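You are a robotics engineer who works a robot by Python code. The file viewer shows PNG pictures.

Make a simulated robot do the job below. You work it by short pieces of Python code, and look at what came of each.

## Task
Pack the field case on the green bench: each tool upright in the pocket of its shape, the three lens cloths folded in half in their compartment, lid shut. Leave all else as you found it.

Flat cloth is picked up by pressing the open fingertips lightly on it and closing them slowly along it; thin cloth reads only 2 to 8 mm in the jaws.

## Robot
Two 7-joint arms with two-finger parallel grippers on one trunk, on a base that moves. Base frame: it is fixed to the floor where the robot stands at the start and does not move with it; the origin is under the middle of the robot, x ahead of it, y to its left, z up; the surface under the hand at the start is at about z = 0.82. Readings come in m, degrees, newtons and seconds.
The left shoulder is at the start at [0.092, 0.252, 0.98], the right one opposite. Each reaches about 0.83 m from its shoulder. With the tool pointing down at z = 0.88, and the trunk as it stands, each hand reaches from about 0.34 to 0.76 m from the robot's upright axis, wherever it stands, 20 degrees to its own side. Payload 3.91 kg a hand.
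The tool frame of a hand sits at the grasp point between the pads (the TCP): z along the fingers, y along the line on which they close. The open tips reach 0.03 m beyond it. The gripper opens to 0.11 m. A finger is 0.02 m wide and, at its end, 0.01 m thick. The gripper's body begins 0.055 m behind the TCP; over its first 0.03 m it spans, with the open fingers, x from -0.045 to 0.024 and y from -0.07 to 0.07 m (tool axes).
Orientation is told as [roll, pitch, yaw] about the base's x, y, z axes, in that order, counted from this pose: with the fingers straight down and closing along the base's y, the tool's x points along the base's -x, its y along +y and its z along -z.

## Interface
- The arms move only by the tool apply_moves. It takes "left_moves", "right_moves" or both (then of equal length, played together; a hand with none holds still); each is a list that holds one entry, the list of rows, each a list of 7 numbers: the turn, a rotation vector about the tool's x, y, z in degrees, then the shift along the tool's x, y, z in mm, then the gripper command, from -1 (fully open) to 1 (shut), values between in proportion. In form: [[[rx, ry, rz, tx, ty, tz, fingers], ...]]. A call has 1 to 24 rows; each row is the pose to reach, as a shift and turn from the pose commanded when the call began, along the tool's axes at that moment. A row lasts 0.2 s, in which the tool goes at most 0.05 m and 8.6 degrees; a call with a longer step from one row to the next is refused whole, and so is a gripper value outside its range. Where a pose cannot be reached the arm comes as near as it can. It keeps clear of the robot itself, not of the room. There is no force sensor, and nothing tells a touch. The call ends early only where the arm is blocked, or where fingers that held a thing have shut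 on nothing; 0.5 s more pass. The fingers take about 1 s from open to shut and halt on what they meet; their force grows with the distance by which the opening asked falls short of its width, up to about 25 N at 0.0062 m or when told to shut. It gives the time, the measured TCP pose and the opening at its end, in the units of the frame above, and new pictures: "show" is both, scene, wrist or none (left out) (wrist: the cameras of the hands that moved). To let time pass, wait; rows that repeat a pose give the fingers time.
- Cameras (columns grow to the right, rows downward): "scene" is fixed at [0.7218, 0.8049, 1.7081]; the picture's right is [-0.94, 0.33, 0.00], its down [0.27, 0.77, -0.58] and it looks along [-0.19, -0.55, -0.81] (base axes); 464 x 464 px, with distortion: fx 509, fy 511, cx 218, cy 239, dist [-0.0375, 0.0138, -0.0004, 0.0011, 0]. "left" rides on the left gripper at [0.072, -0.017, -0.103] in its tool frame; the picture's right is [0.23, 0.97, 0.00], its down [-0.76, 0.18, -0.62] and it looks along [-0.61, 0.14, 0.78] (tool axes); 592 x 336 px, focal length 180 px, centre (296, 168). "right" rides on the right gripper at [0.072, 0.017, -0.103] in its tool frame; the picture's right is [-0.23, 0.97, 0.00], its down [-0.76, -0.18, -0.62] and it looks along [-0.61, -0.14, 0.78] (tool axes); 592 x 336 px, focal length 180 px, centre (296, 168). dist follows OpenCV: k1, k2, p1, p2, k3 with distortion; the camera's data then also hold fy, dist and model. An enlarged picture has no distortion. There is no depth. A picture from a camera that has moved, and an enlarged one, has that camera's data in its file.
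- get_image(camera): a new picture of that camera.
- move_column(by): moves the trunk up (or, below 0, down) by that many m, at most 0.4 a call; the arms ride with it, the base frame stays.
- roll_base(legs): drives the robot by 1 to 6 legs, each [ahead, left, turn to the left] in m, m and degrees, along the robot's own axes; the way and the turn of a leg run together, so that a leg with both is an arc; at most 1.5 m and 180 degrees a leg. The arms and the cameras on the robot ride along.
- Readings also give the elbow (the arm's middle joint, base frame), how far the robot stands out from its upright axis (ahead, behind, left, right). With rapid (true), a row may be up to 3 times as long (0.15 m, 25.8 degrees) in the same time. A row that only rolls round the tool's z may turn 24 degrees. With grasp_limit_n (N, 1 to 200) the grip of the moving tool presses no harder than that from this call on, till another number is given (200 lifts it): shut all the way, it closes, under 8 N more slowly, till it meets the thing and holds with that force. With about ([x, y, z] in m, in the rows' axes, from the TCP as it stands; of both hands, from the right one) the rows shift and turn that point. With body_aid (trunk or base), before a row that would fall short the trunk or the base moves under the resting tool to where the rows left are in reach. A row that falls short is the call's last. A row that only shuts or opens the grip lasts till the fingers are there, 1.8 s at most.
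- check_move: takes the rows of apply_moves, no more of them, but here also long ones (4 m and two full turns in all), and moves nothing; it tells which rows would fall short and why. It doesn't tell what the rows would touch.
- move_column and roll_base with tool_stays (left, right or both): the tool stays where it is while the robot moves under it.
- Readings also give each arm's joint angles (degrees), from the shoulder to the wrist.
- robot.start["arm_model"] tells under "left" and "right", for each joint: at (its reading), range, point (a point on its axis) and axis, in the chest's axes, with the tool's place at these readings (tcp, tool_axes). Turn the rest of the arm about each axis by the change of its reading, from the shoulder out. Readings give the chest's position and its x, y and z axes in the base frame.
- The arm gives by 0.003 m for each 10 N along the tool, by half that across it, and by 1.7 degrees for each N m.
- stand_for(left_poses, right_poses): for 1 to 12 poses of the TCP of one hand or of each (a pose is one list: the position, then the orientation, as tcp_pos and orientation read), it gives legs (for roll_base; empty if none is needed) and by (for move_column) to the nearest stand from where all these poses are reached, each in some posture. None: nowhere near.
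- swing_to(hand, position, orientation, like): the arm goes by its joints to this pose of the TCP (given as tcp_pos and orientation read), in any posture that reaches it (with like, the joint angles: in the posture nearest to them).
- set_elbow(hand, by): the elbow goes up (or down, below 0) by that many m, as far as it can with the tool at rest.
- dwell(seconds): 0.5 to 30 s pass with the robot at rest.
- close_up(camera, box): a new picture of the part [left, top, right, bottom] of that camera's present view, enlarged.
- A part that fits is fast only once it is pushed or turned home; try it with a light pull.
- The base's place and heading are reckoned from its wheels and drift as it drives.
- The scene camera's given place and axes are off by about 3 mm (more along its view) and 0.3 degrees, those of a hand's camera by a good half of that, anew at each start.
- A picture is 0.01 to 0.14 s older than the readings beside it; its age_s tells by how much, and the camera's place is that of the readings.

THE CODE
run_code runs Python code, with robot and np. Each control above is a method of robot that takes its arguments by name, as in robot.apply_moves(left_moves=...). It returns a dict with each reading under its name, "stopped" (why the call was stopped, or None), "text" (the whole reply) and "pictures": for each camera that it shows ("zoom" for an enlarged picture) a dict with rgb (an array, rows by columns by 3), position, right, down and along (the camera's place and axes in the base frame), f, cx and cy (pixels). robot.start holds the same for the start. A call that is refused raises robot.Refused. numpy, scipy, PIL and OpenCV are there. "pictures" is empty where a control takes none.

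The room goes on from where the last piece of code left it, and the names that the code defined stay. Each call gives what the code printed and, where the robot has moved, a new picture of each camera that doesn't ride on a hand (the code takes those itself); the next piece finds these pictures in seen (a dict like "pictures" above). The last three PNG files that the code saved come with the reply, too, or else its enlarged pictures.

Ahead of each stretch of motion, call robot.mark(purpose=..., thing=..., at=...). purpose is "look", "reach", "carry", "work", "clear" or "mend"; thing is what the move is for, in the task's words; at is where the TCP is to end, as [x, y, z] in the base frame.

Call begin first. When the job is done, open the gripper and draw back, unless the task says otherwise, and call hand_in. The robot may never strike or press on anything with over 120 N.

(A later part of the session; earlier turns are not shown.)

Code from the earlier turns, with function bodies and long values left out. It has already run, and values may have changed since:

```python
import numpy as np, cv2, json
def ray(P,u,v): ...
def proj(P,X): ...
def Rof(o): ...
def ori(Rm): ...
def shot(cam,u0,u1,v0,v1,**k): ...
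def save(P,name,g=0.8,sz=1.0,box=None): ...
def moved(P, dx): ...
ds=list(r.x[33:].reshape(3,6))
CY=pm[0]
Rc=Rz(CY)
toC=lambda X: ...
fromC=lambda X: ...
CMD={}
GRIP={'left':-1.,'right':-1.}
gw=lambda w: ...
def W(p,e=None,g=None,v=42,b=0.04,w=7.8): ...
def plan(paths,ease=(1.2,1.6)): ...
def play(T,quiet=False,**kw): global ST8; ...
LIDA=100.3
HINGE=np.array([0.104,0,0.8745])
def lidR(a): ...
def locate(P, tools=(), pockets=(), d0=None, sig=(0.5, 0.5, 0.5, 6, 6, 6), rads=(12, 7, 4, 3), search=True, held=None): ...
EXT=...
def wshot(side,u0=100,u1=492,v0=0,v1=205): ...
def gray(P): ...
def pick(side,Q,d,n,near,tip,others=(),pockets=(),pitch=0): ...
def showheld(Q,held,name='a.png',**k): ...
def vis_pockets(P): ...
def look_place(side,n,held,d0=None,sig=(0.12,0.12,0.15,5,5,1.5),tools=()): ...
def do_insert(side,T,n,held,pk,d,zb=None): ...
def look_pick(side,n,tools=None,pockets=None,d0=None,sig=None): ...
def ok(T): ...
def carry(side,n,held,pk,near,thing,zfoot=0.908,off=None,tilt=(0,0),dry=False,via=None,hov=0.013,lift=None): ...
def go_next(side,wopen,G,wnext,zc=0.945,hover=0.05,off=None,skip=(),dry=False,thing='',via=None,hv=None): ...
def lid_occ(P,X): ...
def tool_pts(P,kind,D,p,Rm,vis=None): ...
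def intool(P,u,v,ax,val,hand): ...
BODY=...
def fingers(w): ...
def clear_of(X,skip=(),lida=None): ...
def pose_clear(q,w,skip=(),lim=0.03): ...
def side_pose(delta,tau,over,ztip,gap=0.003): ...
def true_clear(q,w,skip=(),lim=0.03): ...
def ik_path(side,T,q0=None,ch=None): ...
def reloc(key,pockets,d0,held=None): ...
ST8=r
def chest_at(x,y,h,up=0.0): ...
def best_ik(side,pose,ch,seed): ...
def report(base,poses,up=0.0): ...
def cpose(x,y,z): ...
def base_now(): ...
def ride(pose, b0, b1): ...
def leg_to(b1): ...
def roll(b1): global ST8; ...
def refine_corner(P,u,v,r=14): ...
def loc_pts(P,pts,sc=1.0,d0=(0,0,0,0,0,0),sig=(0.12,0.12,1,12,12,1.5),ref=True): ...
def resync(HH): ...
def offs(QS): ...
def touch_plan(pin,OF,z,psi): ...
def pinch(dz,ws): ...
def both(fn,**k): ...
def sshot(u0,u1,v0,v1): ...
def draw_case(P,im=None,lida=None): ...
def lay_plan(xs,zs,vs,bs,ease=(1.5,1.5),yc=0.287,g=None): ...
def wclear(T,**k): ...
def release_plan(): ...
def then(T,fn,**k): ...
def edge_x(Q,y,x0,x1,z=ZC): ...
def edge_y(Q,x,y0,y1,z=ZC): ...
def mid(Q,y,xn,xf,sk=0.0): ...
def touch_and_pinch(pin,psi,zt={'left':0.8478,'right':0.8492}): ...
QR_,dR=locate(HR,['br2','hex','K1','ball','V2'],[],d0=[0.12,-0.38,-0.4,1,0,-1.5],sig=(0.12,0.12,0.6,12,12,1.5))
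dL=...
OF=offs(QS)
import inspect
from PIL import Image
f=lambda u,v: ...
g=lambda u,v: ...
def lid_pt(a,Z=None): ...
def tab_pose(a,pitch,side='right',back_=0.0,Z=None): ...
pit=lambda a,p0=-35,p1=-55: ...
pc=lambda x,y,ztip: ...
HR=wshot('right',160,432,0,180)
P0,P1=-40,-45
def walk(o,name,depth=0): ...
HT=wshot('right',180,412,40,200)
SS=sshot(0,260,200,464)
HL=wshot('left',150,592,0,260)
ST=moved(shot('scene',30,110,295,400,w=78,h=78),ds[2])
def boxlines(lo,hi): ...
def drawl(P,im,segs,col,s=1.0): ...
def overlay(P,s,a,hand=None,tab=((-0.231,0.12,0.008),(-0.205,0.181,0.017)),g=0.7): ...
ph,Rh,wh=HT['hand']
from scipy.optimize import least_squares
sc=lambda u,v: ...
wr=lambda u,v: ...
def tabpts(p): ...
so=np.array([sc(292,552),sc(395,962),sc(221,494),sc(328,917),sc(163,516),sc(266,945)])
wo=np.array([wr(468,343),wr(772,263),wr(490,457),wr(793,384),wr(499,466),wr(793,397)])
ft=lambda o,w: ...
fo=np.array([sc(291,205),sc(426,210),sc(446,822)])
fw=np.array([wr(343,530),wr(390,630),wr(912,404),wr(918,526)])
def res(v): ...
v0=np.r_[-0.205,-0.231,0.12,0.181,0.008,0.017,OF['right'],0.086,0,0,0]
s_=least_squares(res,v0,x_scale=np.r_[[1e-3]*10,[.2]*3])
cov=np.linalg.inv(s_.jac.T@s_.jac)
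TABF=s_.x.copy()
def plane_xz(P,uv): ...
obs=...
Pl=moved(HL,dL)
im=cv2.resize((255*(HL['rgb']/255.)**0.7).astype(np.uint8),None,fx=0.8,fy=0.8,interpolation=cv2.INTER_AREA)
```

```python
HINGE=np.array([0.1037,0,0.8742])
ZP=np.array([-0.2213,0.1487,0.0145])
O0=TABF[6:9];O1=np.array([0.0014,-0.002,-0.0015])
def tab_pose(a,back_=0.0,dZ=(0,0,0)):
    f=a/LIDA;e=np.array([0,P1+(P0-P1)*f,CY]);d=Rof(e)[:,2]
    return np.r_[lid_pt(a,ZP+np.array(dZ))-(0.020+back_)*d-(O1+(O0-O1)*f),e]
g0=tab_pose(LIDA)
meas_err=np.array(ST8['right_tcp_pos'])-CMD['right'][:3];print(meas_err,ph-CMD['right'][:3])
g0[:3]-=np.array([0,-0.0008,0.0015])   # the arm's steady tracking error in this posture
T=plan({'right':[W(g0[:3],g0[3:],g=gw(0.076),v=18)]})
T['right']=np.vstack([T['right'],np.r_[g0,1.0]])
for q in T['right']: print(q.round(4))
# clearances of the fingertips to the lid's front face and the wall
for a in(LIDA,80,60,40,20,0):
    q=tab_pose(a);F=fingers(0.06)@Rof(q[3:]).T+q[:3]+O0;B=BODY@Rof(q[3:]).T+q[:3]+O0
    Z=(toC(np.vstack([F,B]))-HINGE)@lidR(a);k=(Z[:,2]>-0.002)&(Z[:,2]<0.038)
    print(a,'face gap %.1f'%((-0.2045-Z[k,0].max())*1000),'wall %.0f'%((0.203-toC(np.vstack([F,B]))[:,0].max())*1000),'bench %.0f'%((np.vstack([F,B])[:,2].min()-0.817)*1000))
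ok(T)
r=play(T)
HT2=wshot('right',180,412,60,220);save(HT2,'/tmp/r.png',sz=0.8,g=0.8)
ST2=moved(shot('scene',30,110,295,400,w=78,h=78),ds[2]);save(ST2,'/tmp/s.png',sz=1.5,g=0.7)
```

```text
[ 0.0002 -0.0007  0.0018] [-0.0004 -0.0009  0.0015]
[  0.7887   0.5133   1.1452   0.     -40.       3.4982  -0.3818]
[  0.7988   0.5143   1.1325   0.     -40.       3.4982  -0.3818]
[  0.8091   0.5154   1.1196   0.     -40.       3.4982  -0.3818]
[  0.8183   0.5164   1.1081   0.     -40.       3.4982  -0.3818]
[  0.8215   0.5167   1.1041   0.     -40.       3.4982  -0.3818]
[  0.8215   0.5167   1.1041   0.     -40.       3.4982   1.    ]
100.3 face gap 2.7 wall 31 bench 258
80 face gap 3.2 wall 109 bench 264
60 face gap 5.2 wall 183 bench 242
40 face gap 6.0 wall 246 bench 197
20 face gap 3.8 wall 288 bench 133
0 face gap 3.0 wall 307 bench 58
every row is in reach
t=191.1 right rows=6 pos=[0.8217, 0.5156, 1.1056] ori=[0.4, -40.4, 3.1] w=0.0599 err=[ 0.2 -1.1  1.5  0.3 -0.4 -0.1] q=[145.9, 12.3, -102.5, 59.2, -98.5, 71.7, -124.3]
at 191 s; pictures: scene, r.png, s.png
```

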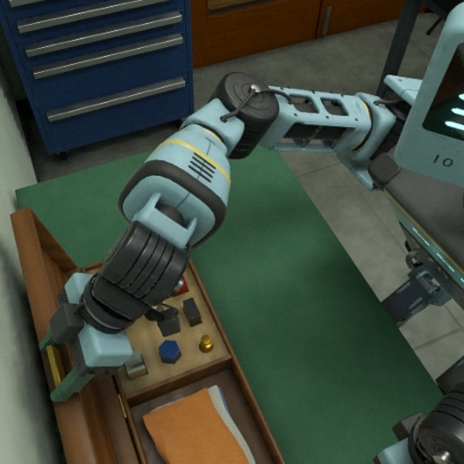

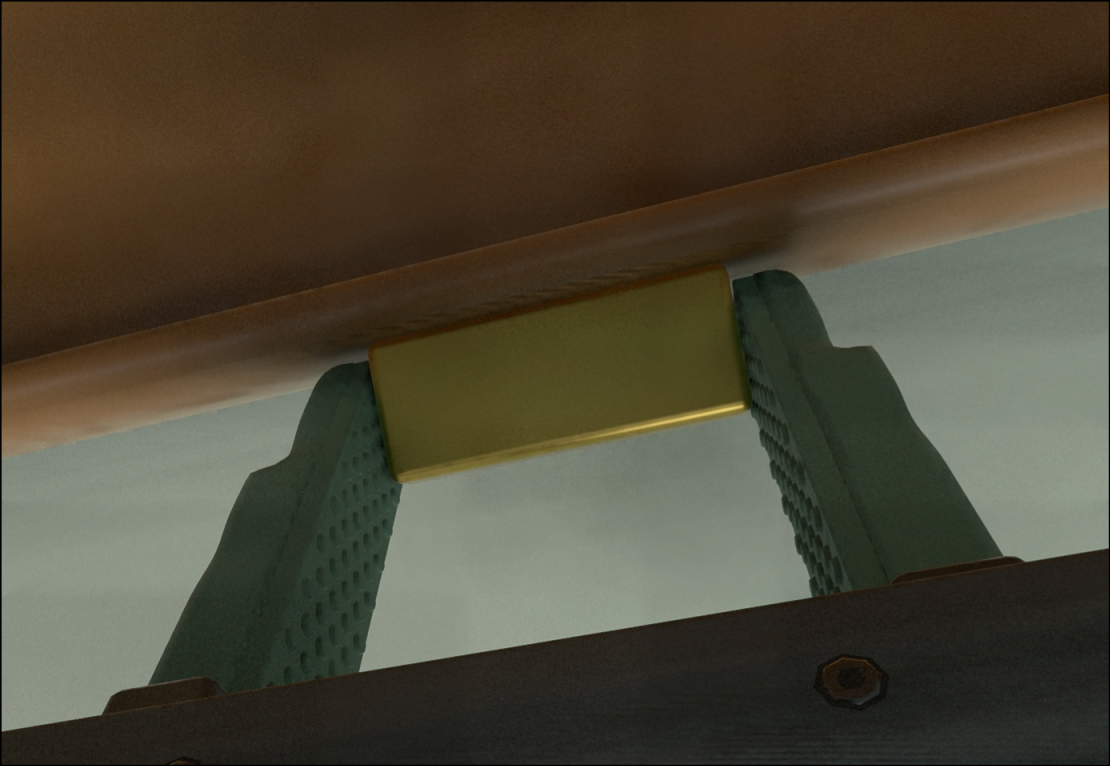

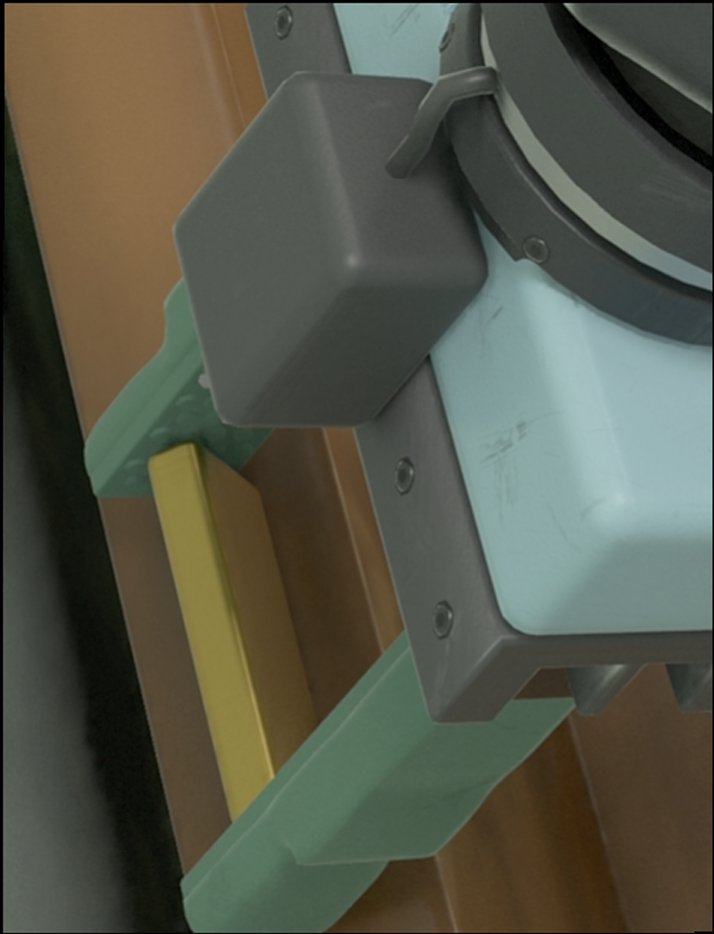

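```python
def arc_rows(angs,corr=np.array([0,0.0008,-0.0015]),dZ=(0,0,0)):
    R_=[]
    for a in angs:
        q=tab_pose(a,dZ=dZ);q[:3]+=corr*(0.5+0.5*a/LIDA);R_.append(np.r_[q,1.0])
    return {'right':np.array(R_)}
angs=[99,96,91.5,86,80,74,69,66,65]
T=arc_rows(angs);ok(T)
robot.mark(purpose='work',thing='lid of the field case (swing it shut)',at=[float(x) for x in tab_pose(0)[:3]])
r=play(T)
HT3=wshot('right',180,412,40,200)
ph,Rh,wh=HT3['hand']
Image.fromarray(overlay(moved(HT3,np.r_[TABF[10:13],TABF[6:9]*1000]),0.8,65,None,tab=((-0.2276,0.1187,0.0107),(-0.2048,0.1786,0.0183)))).save('/tmp/r.png')
SS=sshot(0,260,200,464);im=overlay(SS,1.3,65,(ph+O0,Rh,wh),tab=((-0.2276,0.1187,0.0107),(-0.2048,0.1786,0.0183)))
drawl(SS,im,[(fromC(a),fromC(b)) for a,b in boxlines((-0.103,-0.142,0.817),(0.103,0.441,0.872))],(0,255,255),1.3);Image.fromarray(im).save('/tmp/s.png')
```

```text
every row is in reach
t=193.2 right rows=9 pos=[0.6876, 0.5074, 1.096] ori=[0.0, -42.4, 3.6] w=0.0599 err=[ 0.6 -0.5  0.3  0.  -0.6  0.1] q=[152.3, 24.5, -101.0, 98.8, -104.0, 80.4, -98.4]
at 193 s; pictures: scene, r.png, s.png
```

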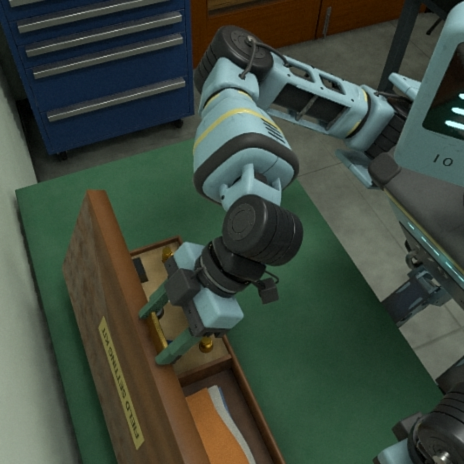

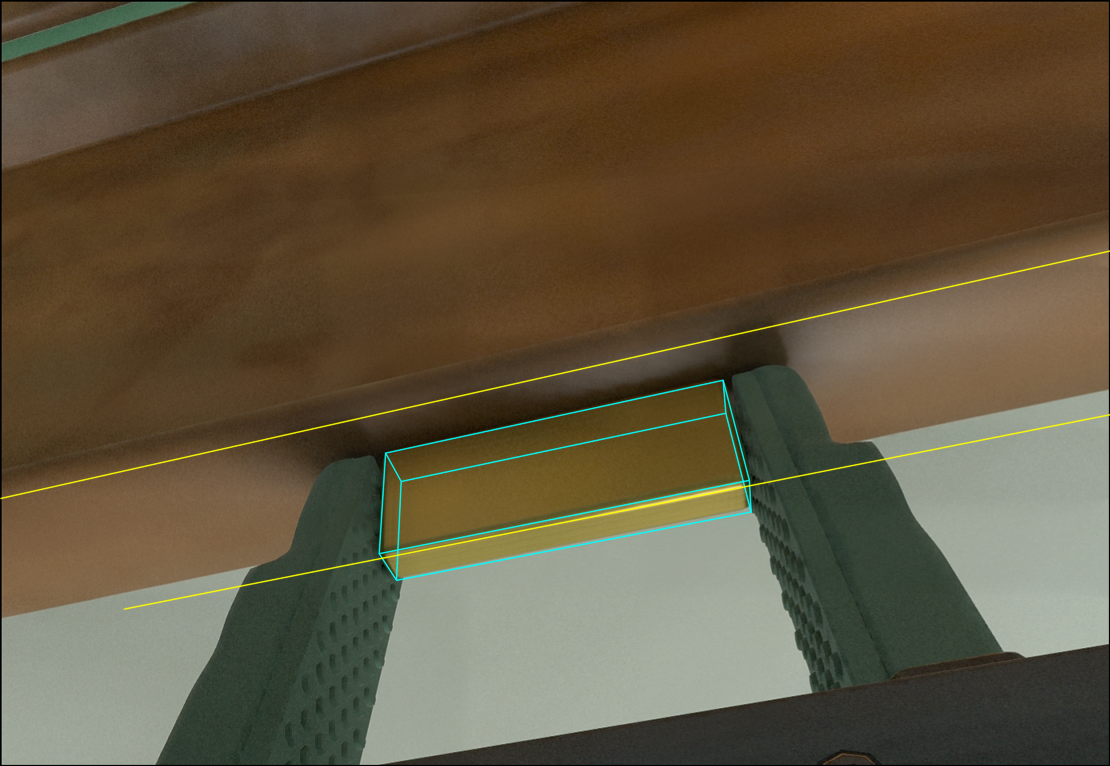

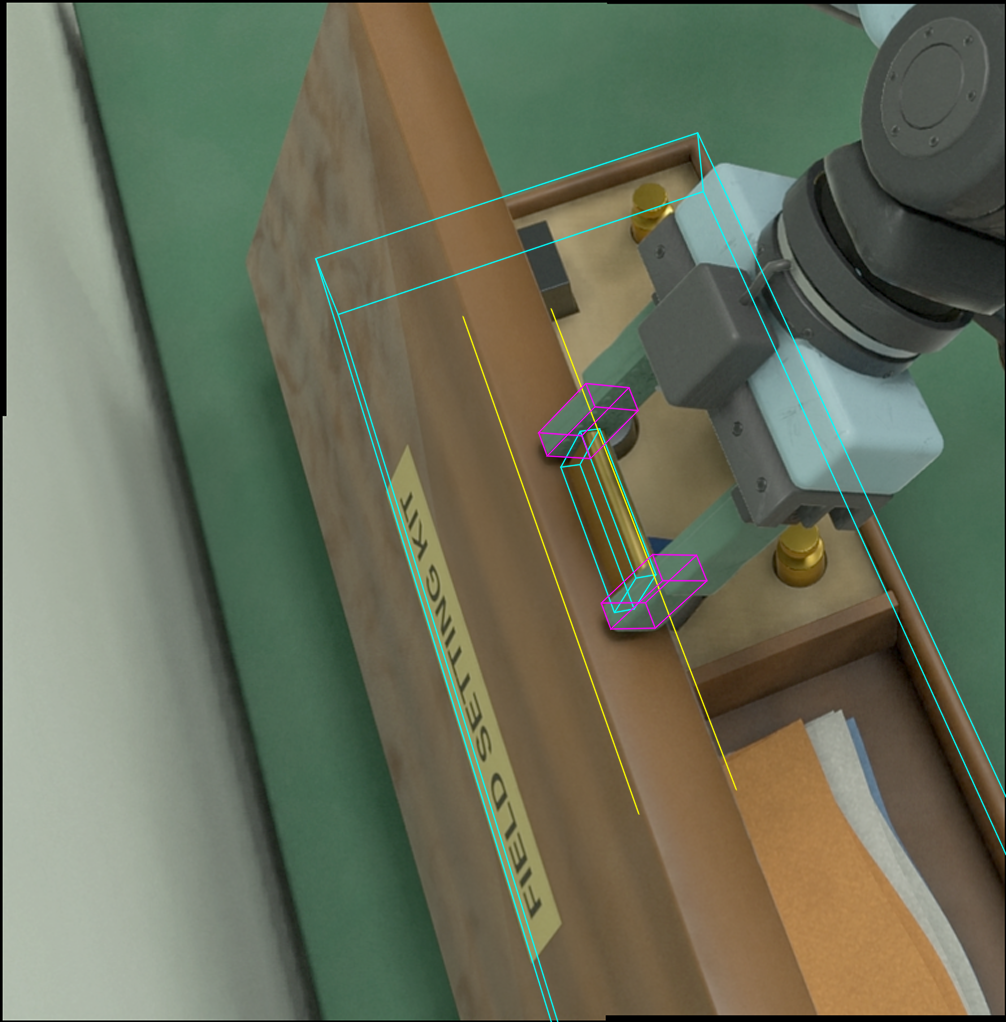

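```python
angs=[63.5,60,55,49,43,37,31,25,19.5,14.5,10,6.5,4,2.2,1,0.2,-0.3]
T=arc_rows(angs);ok(T)
for row,(q,el,e) in list(zip(T['right'],ik_path('right',T['right'])))[::4]: print(row.round(3),q.round(0),el.round(2),round(e,4))
r=play(T)
TB=((-0.2276,0.1187,0.0107),(-0.2048,0.1786,0.0183))
HT4=wshot('right',150,442,20,220);ph,Rh,wh=HT4['hand']
Pw=moved(HT4,np.r_[TABF[10:13],O1*1000]);im=overlay(Pw,0.75,0,None,tab=TB)
Image.fromarray(im).save('/tmp/r.png')
SS=sshot(40,300,200,464);save(SS,'/tmp/s.png',g=0.7,sz=1.2)
HL=wshot('left',300,592,60,240);save(HL,'/tmp/l.png',sz=0.75,g=0.7)
```

```text
every row is in reach
[  0.682   0.508   1.094   0.    -41.834   3.498   1.   ] [ 152.   25. -101.  100. -104.   81.  -98.] [0.48 0.2  1.23] 0.0001
[  0.615   0.503   1.051   0.    -42.856   3.498   1.   ] [ 152.   26. -102.  116. -107.   84.  -83.] [0.48 0.19 1.23] 0.0
[  0.563   0.5     0.977   0.    -44.028   3.498   1.   ] [ 148.   24. -107.  129. -117.   86.  -66.] [0.5  0.2  1.21] 0.0
[  0.547   0.498   0.919   0.    -44.801   3.498   1.   ] [ 142.   21. -113.  132. -126.   88.  -57.] [0.51 0.22 1.18] 0.0
[  0.545   0.498   0.902   0.    -45.015   3.498   1.   ] [ 140.   20. -115.  132. -129.   88.  -56.] [0.52 0.23 1.17] 0.0
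t=196.9 right rows=17 pos=[0.5449, 0.4989, 0.902] ori=[0.1, -45.5, 3.5] w=0.0599 err=[-0.4  0.7 -0.4  0.1 -0.5  0.1] q=[139.9, 19.7, -114.7, 132.3, -129.2, 88.6, -55.3]
at 197 s; pictures: scene, r.png, s.png, l.png
```

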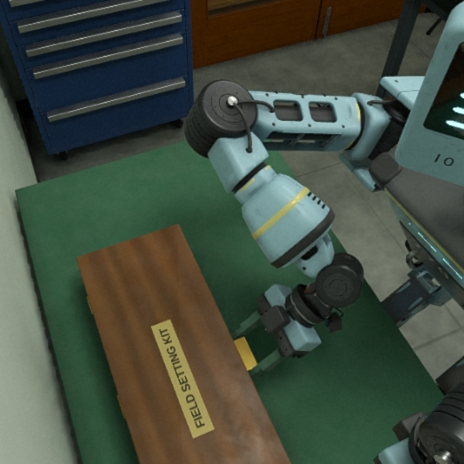

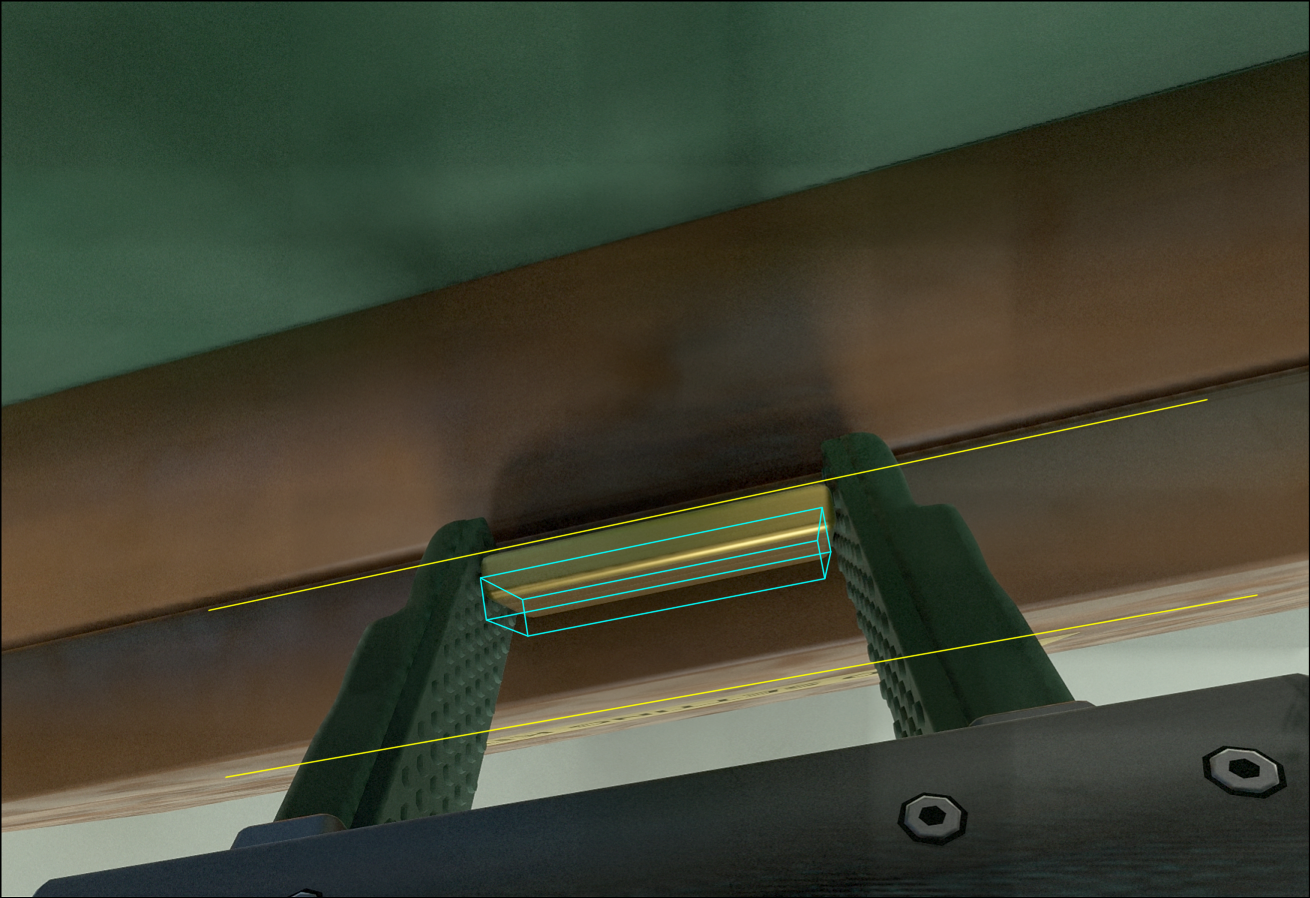

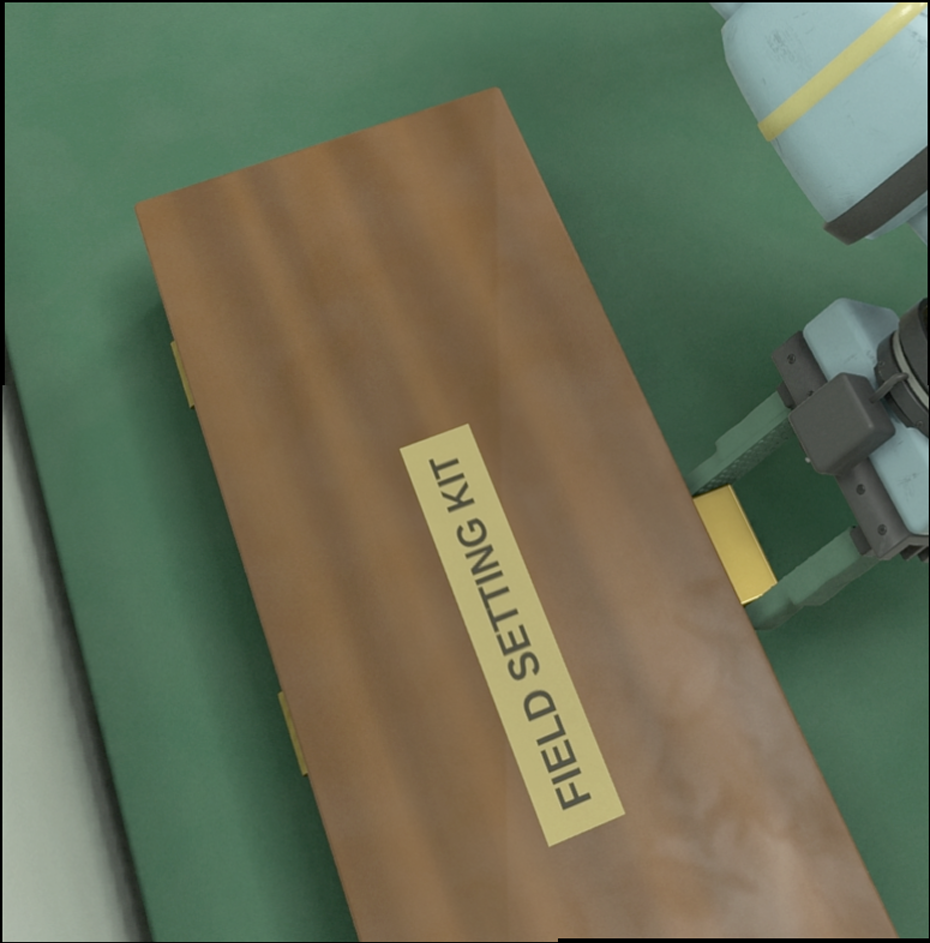

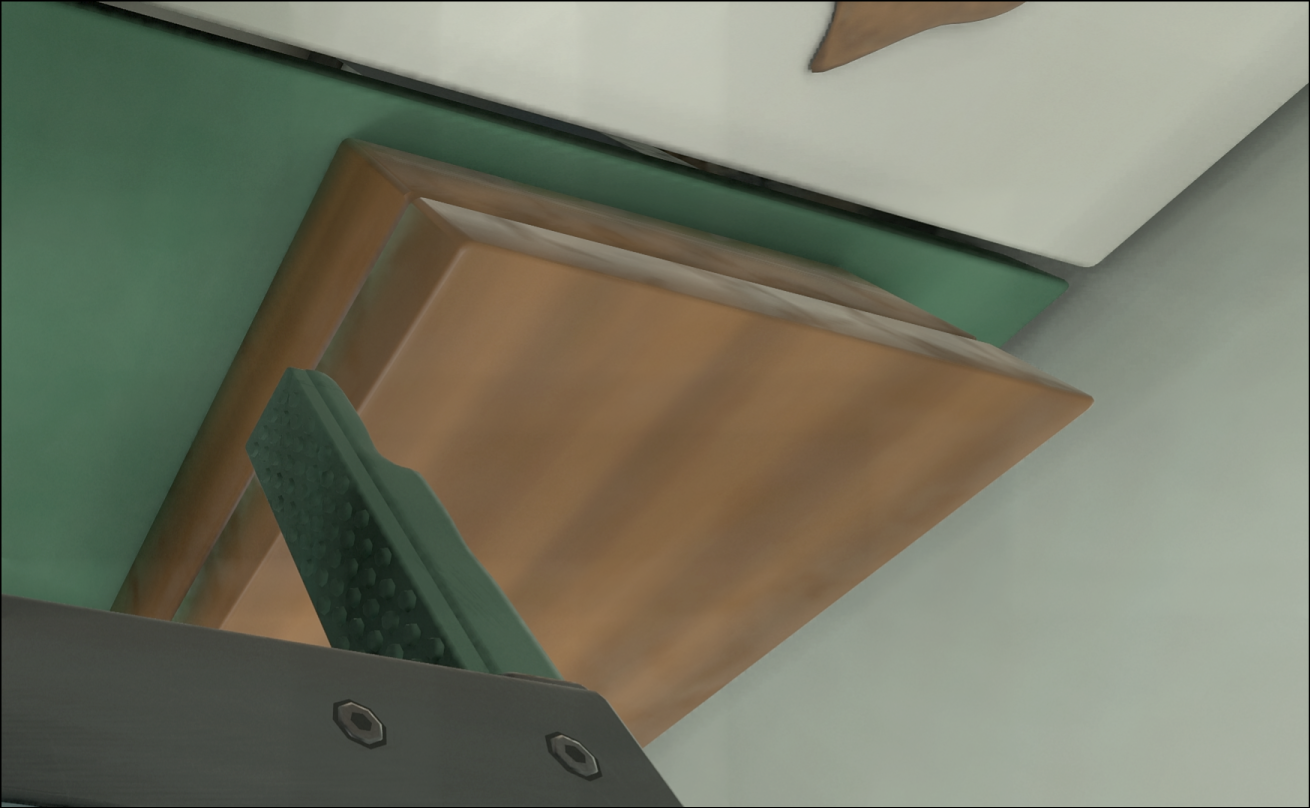

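```python
Z1=wshot('right',340,480,80,150);save(Z1,'/tmp/r.png',sz=1.5,g=0.5)
Z2=wshot('left',370,560,90,160);save(Z2,'/tmp/l.png',sz=1.2,g=0.7)
print(Z1['rgb'].shape,Z1['f'],toC(Z1['position']),ST8['text'])
```

```text
(419, 837, 3) 1077.4 [-0.2584  0.1687  0.9227] time: 196.9
left_tcp_pos: [0.4394, 0.7604, 1.0]
left_orientation: [-0.3, -0.2, -86.6]
left_grip_width: 0.1095
left_joint angles: [134.0, 49.4, -81.9, 125.0, 107.3, -99.5, -18.7]
left_elbow: [0.3001, 1.03, 1.13]
right_tcp_pos: [0.5449, 0.4989, 0.902]
right_orientation: [0.1, -45.5, 3.5]
right_grip_width: 0.0599
right_joint angles: [139.9, 19.7, -114.7, 132.3, -129.2, 88.6, -55.3]
right_elbow: [0.516, 0.2309, 1.1642]
right joints allow a turn about the tool's z of: [260.0, -140.0]
trunk travel left (down, up): [-0.338, 0.176]
robot x, y, heading: [0.0781, 0.5005, 10.0]
stands out: [0.49, 0.31, 0.55, 0.41]
chest position: [0.1362, 0.5088, 1.085]
chest axes: [[0.8405, 0.1449, -0.5221], [-0.1698, 0.9855, 0.0001], [0.5145, 0.0886, 0.8529]]
at 197 s; pictures: r.png, l.png
```

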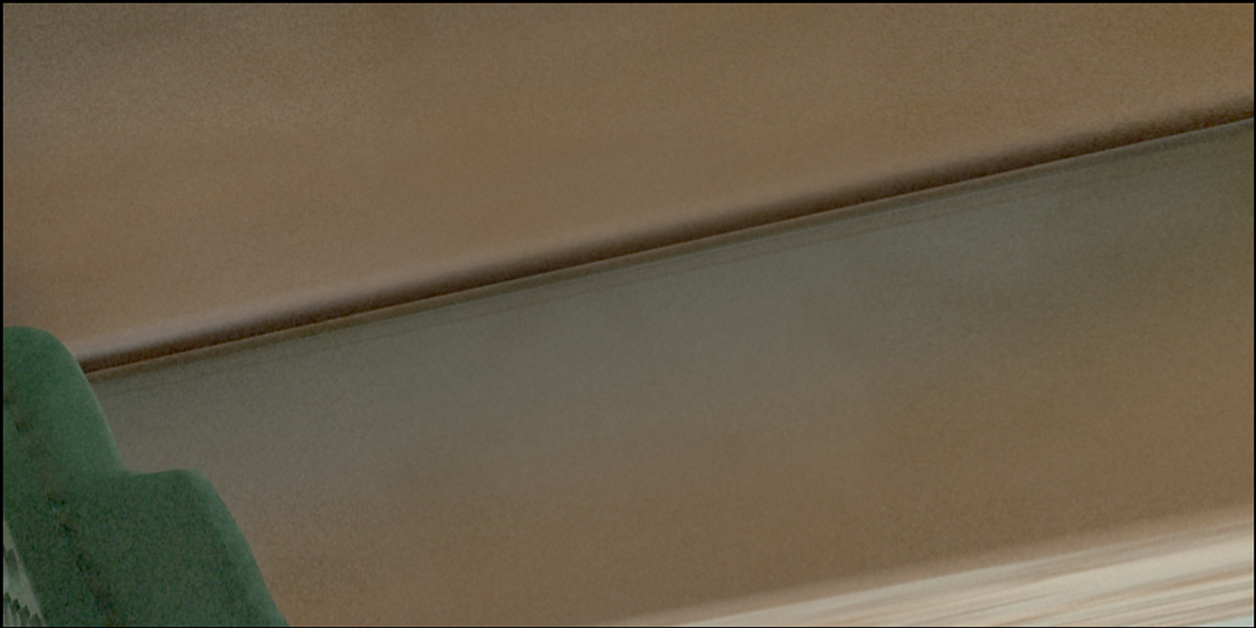

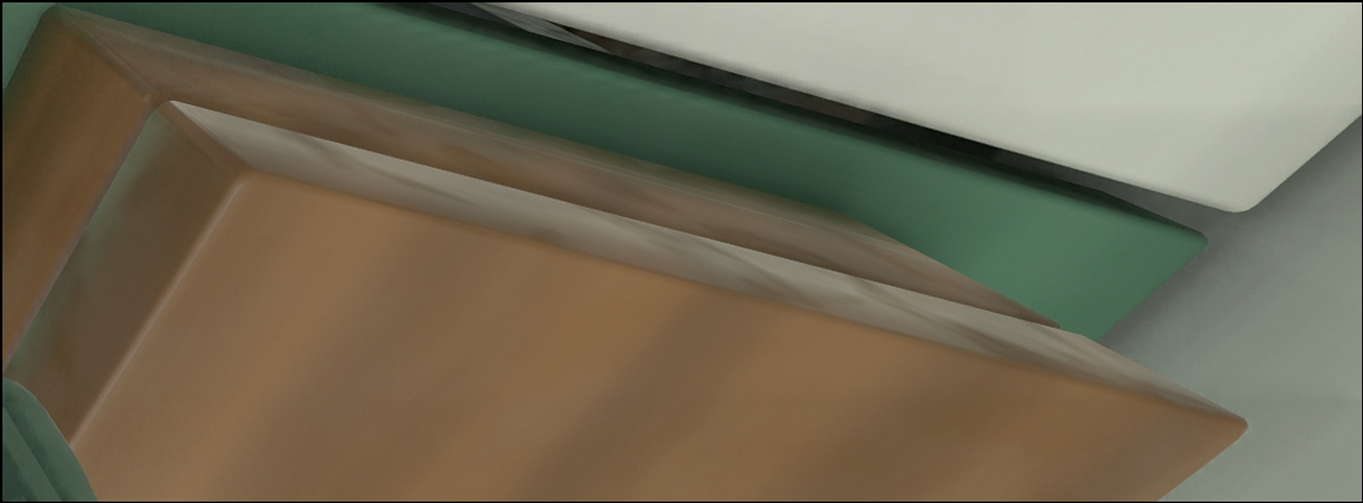

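```python
c=CMD['right'].copy()
T={'right':np.array([np.r_[c[:3]+[0,0,-dz],c[3:],1.0] for dz in(0.002,0.004)])}
r=play(T)
Z3=wshot('right',340,480,80,150);save(Z3,'/tmp/r.png',sz=1.5,g=0.5)
Z4=wshot('left',370,560,90,160)
a=Z2['rgb'].astype(float);b=Z4['rgb'].astype(float)
save(np.vstack([Z2['rgb'],Z4['rgb'],np.clip(128+4*(b-a),0,255).astype(np.uint8)]),'/tmp/l.png',sz=1.0,g=0.8)
```

```text
t=197.4 right rows=2 pos=[0.5449, 0.4989, 0.902] ori=[0.1, -45.4, 3.5] w=0.0599 err=[-0.4  0.7  3.6  0.1 -0.4  0.1] q=[139.8, 19.7, -114.7, 132.3, -129.2, 88.5, -55.4]
at 197 s; pictures: scene, r.png, l.png
```

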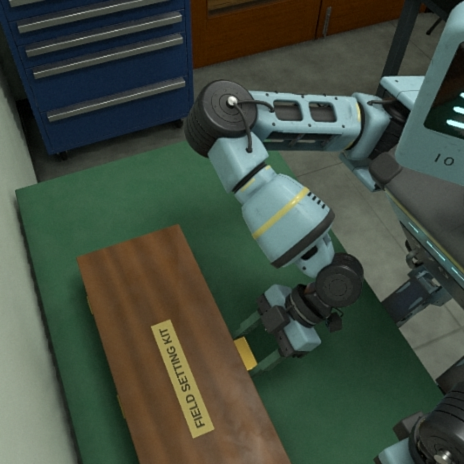

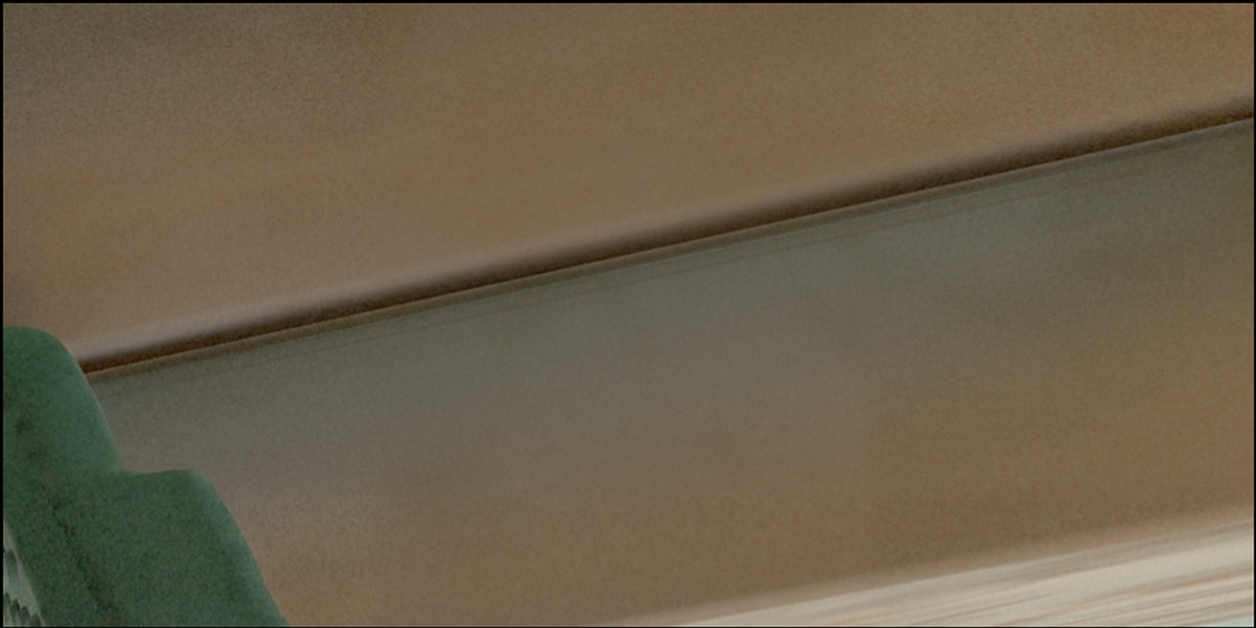

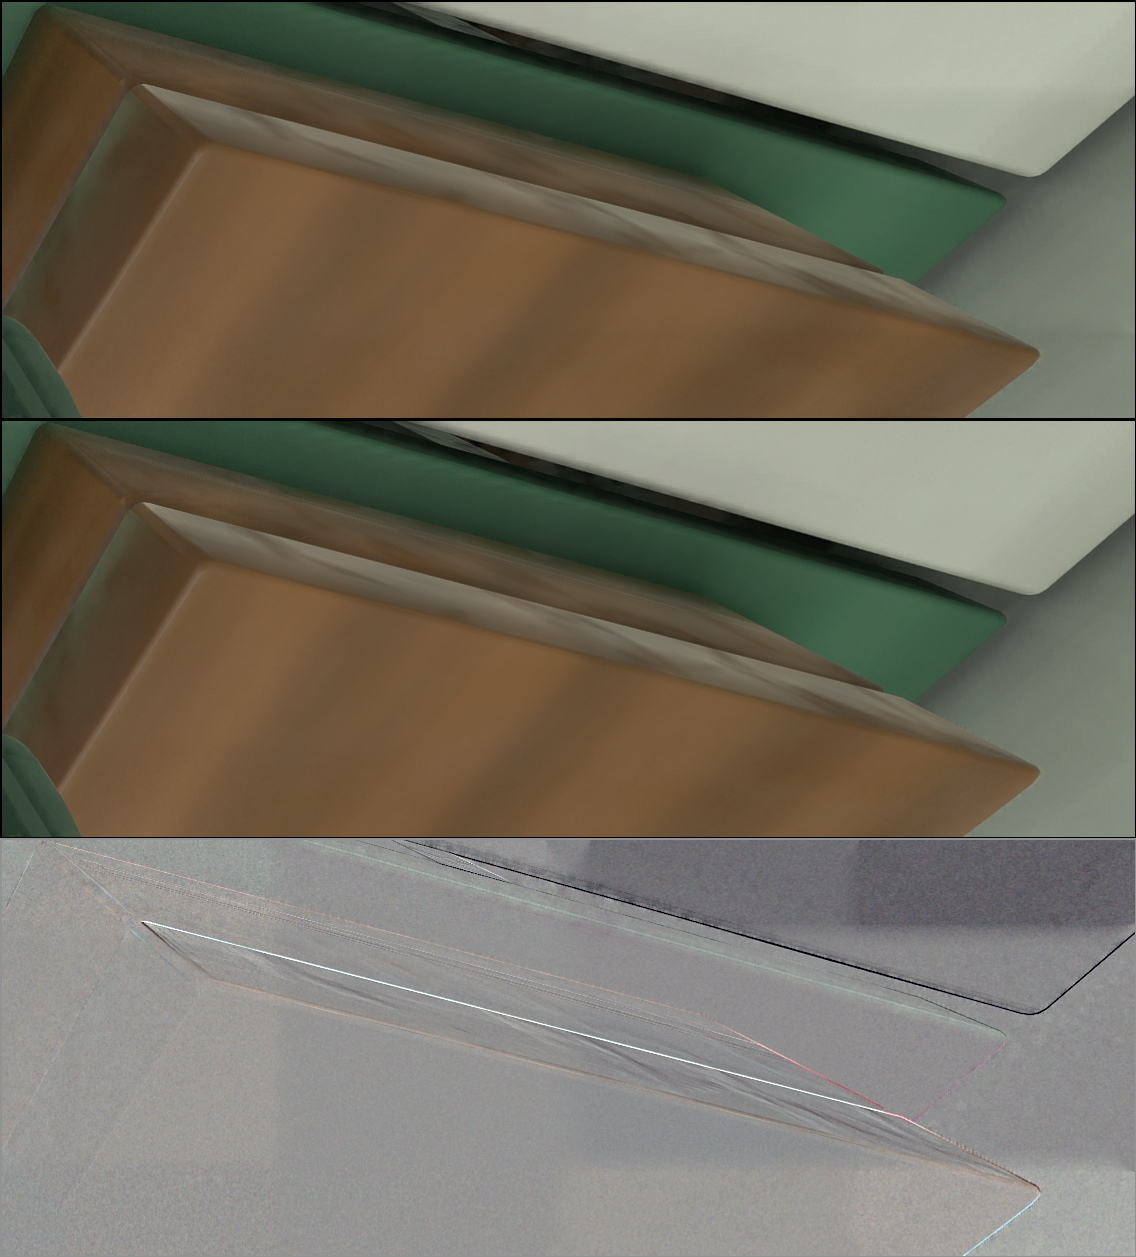

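```python
c=CMD['right'].copy();c[2]+=0.004;d=Rof(c[3:])[:,2]
T0={'right':np.array([np.r_[c,gw(0.075)],np.r_[c[:3]-0.002*d,c[3:],gw(0.09)]])}
sv=CMD['right'].copy();sg=GRIP['right'];CMD['right']=T0['right'][-1,:6].copy();GRIP['right']=T0['right'][-1,6]
T1=plan({'right':[W(c[:3]-0.045*d,c[3:],g=-1.0,v=25,b=0.03),W([0.485,0.46,1.01],[0,-25,CY],v=35)]})
CMD['right']=sv;GRIP['right']=sg
T={'right':np.vstack([T0['right'],T1['right']])}
for row,(q,el,e) in zip(T['right'],ik_path('right',T['right'])):
    F=np.vstack([fingers((1-row[6])*0.055),BODY])@Rof(row[3:6]).T+row[:3]+O1;Zc_=toC(F);k=Zc_[:,2]<0.912
    print(row.round(3),q.round(0),round(e,4),'front gap',round((-0.102-Zc_[k,0].max())*1000,1) if k.any() else None)
ok(T)
robot.mark(purpose='clear',thing='lid of the field case',at=[0.485,0.46,1.01])
r=play(T)
PR=wshot('right',60,532,0,200);save(PR,'/tmp/r.png',sz=0.5,g=0.65)
Z5=wshot('left',370,560,90,160);save(np.vstack([Z4['rgb'],Z5['rgb']]),'/tmp/l.png',g=0.8)
SS=sshot(0,464,130,464);save(SS,'/tmp/s.png',g=0.7,sz=0.8)
```

```text
[  0.545   0.498   0.902   0.    -45.015   3.498  -0.364] [ 140.   20. -115.  132. -129.   88.  -56.] 0.0 front gap 1.5
[  0.544   0.498   0.904   0.    -45.015   3.498  -0.636] [ 140.   20. -114.  132. -128.   88.  -56.] 0.0 front gap 2.9
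[  0.537   0.498   0.911   0.    -45.015   3.498  -1.   ] [ 141.   20. -113.  134. -127.   89.  -55.] 0.0 front gap 9.6
[  0.522   0.495   0.928   0.    -44.225   3.498  -1.   ] [ 143.   20. -111.  136. -123.   91.  -55.] 0.0 front gap 29.1
[  0.508   0.488   0.951   0.    -40.415   3.498  -1.   ] [ 146.   23. -106.  138. -115.   90.  -57.] 0.0001 front gap None
[  0.497   0.475   0.978   0.    -33.527   3.498  -1.   ] [ 148.   27. -101.  137. -103.   88.  -64.] 0.0 front gap None
[  0.488   0.464   1.002   0.    -27.221   3.498  -1.   ] [150.  31. -97. 135. -92.  88. -70.] 0.0 front gap None
[  0.485   0.46    1.01    0.    -25.      3.498  -1.   ] [151.  32. -95. 135. -88.  88. -72.] 0.0 front gap None
every row is in reach
t=199.5 right rows=8 pos=[0.4855, 0.4608, 1.0103] ori=[0.5, -25.2, 3.5] w=0.11 err=[ 0.5  0.8  0.3  0.5 -0.2  0.2] q=[150.8, 32.5, -95.0, 134.8, -88.9, 87.7, -72.2]
at 199 s; pictures: scene, r.png, l.png, s.png
```

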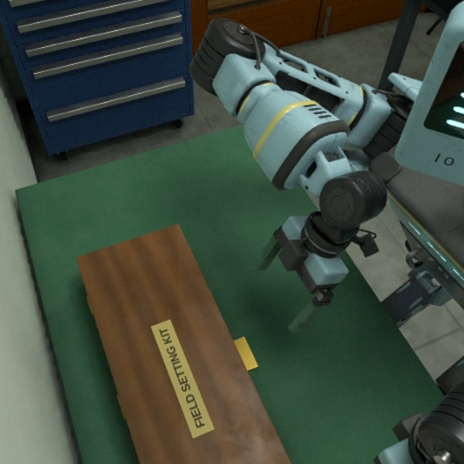

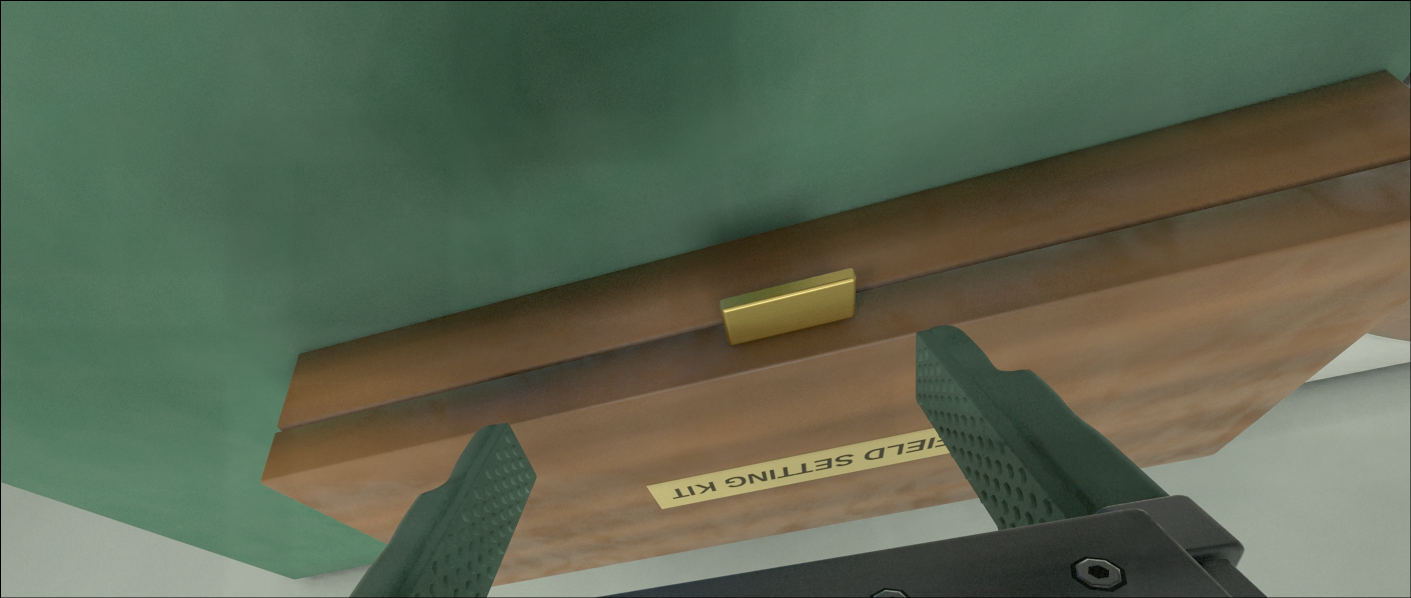

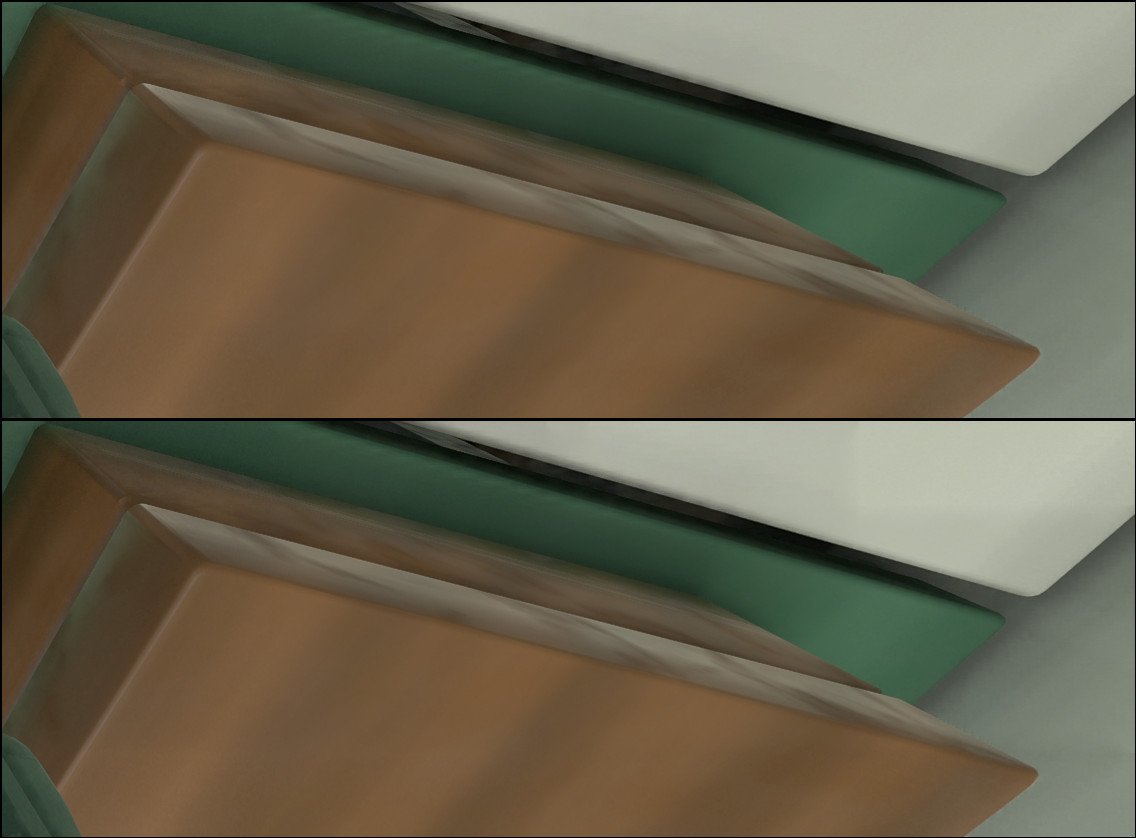

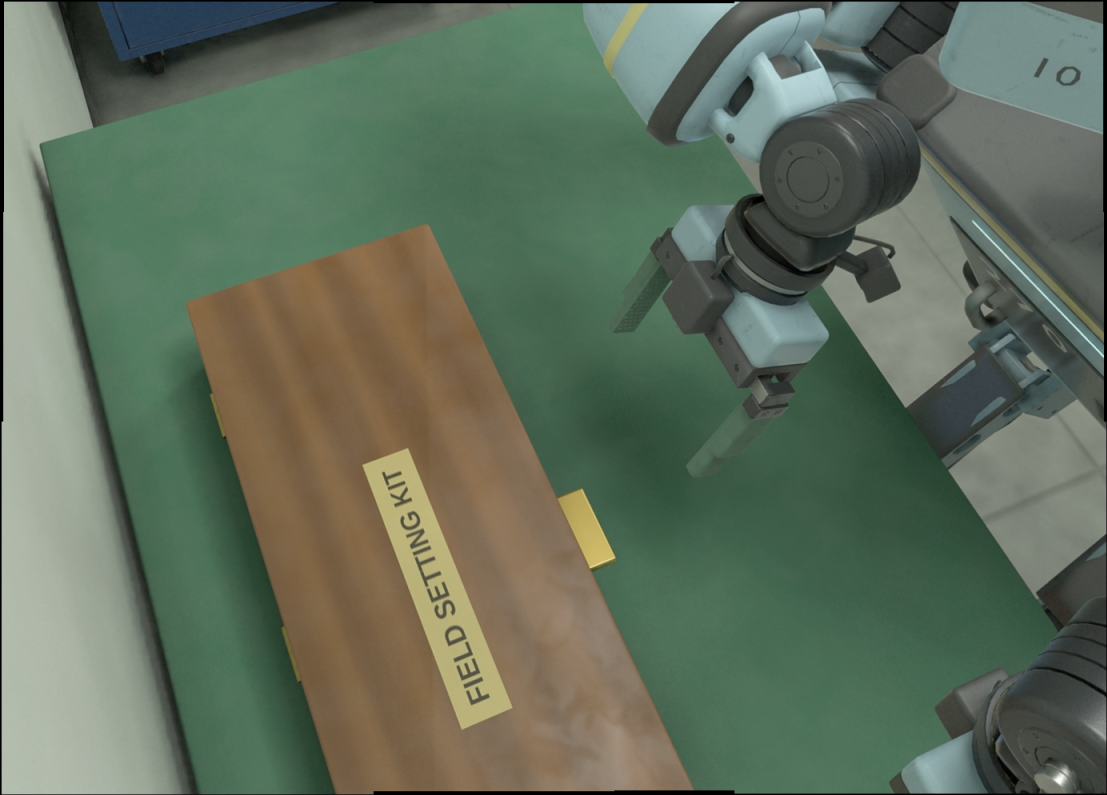

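Request:
hand_in()

```text
Handed in.
```

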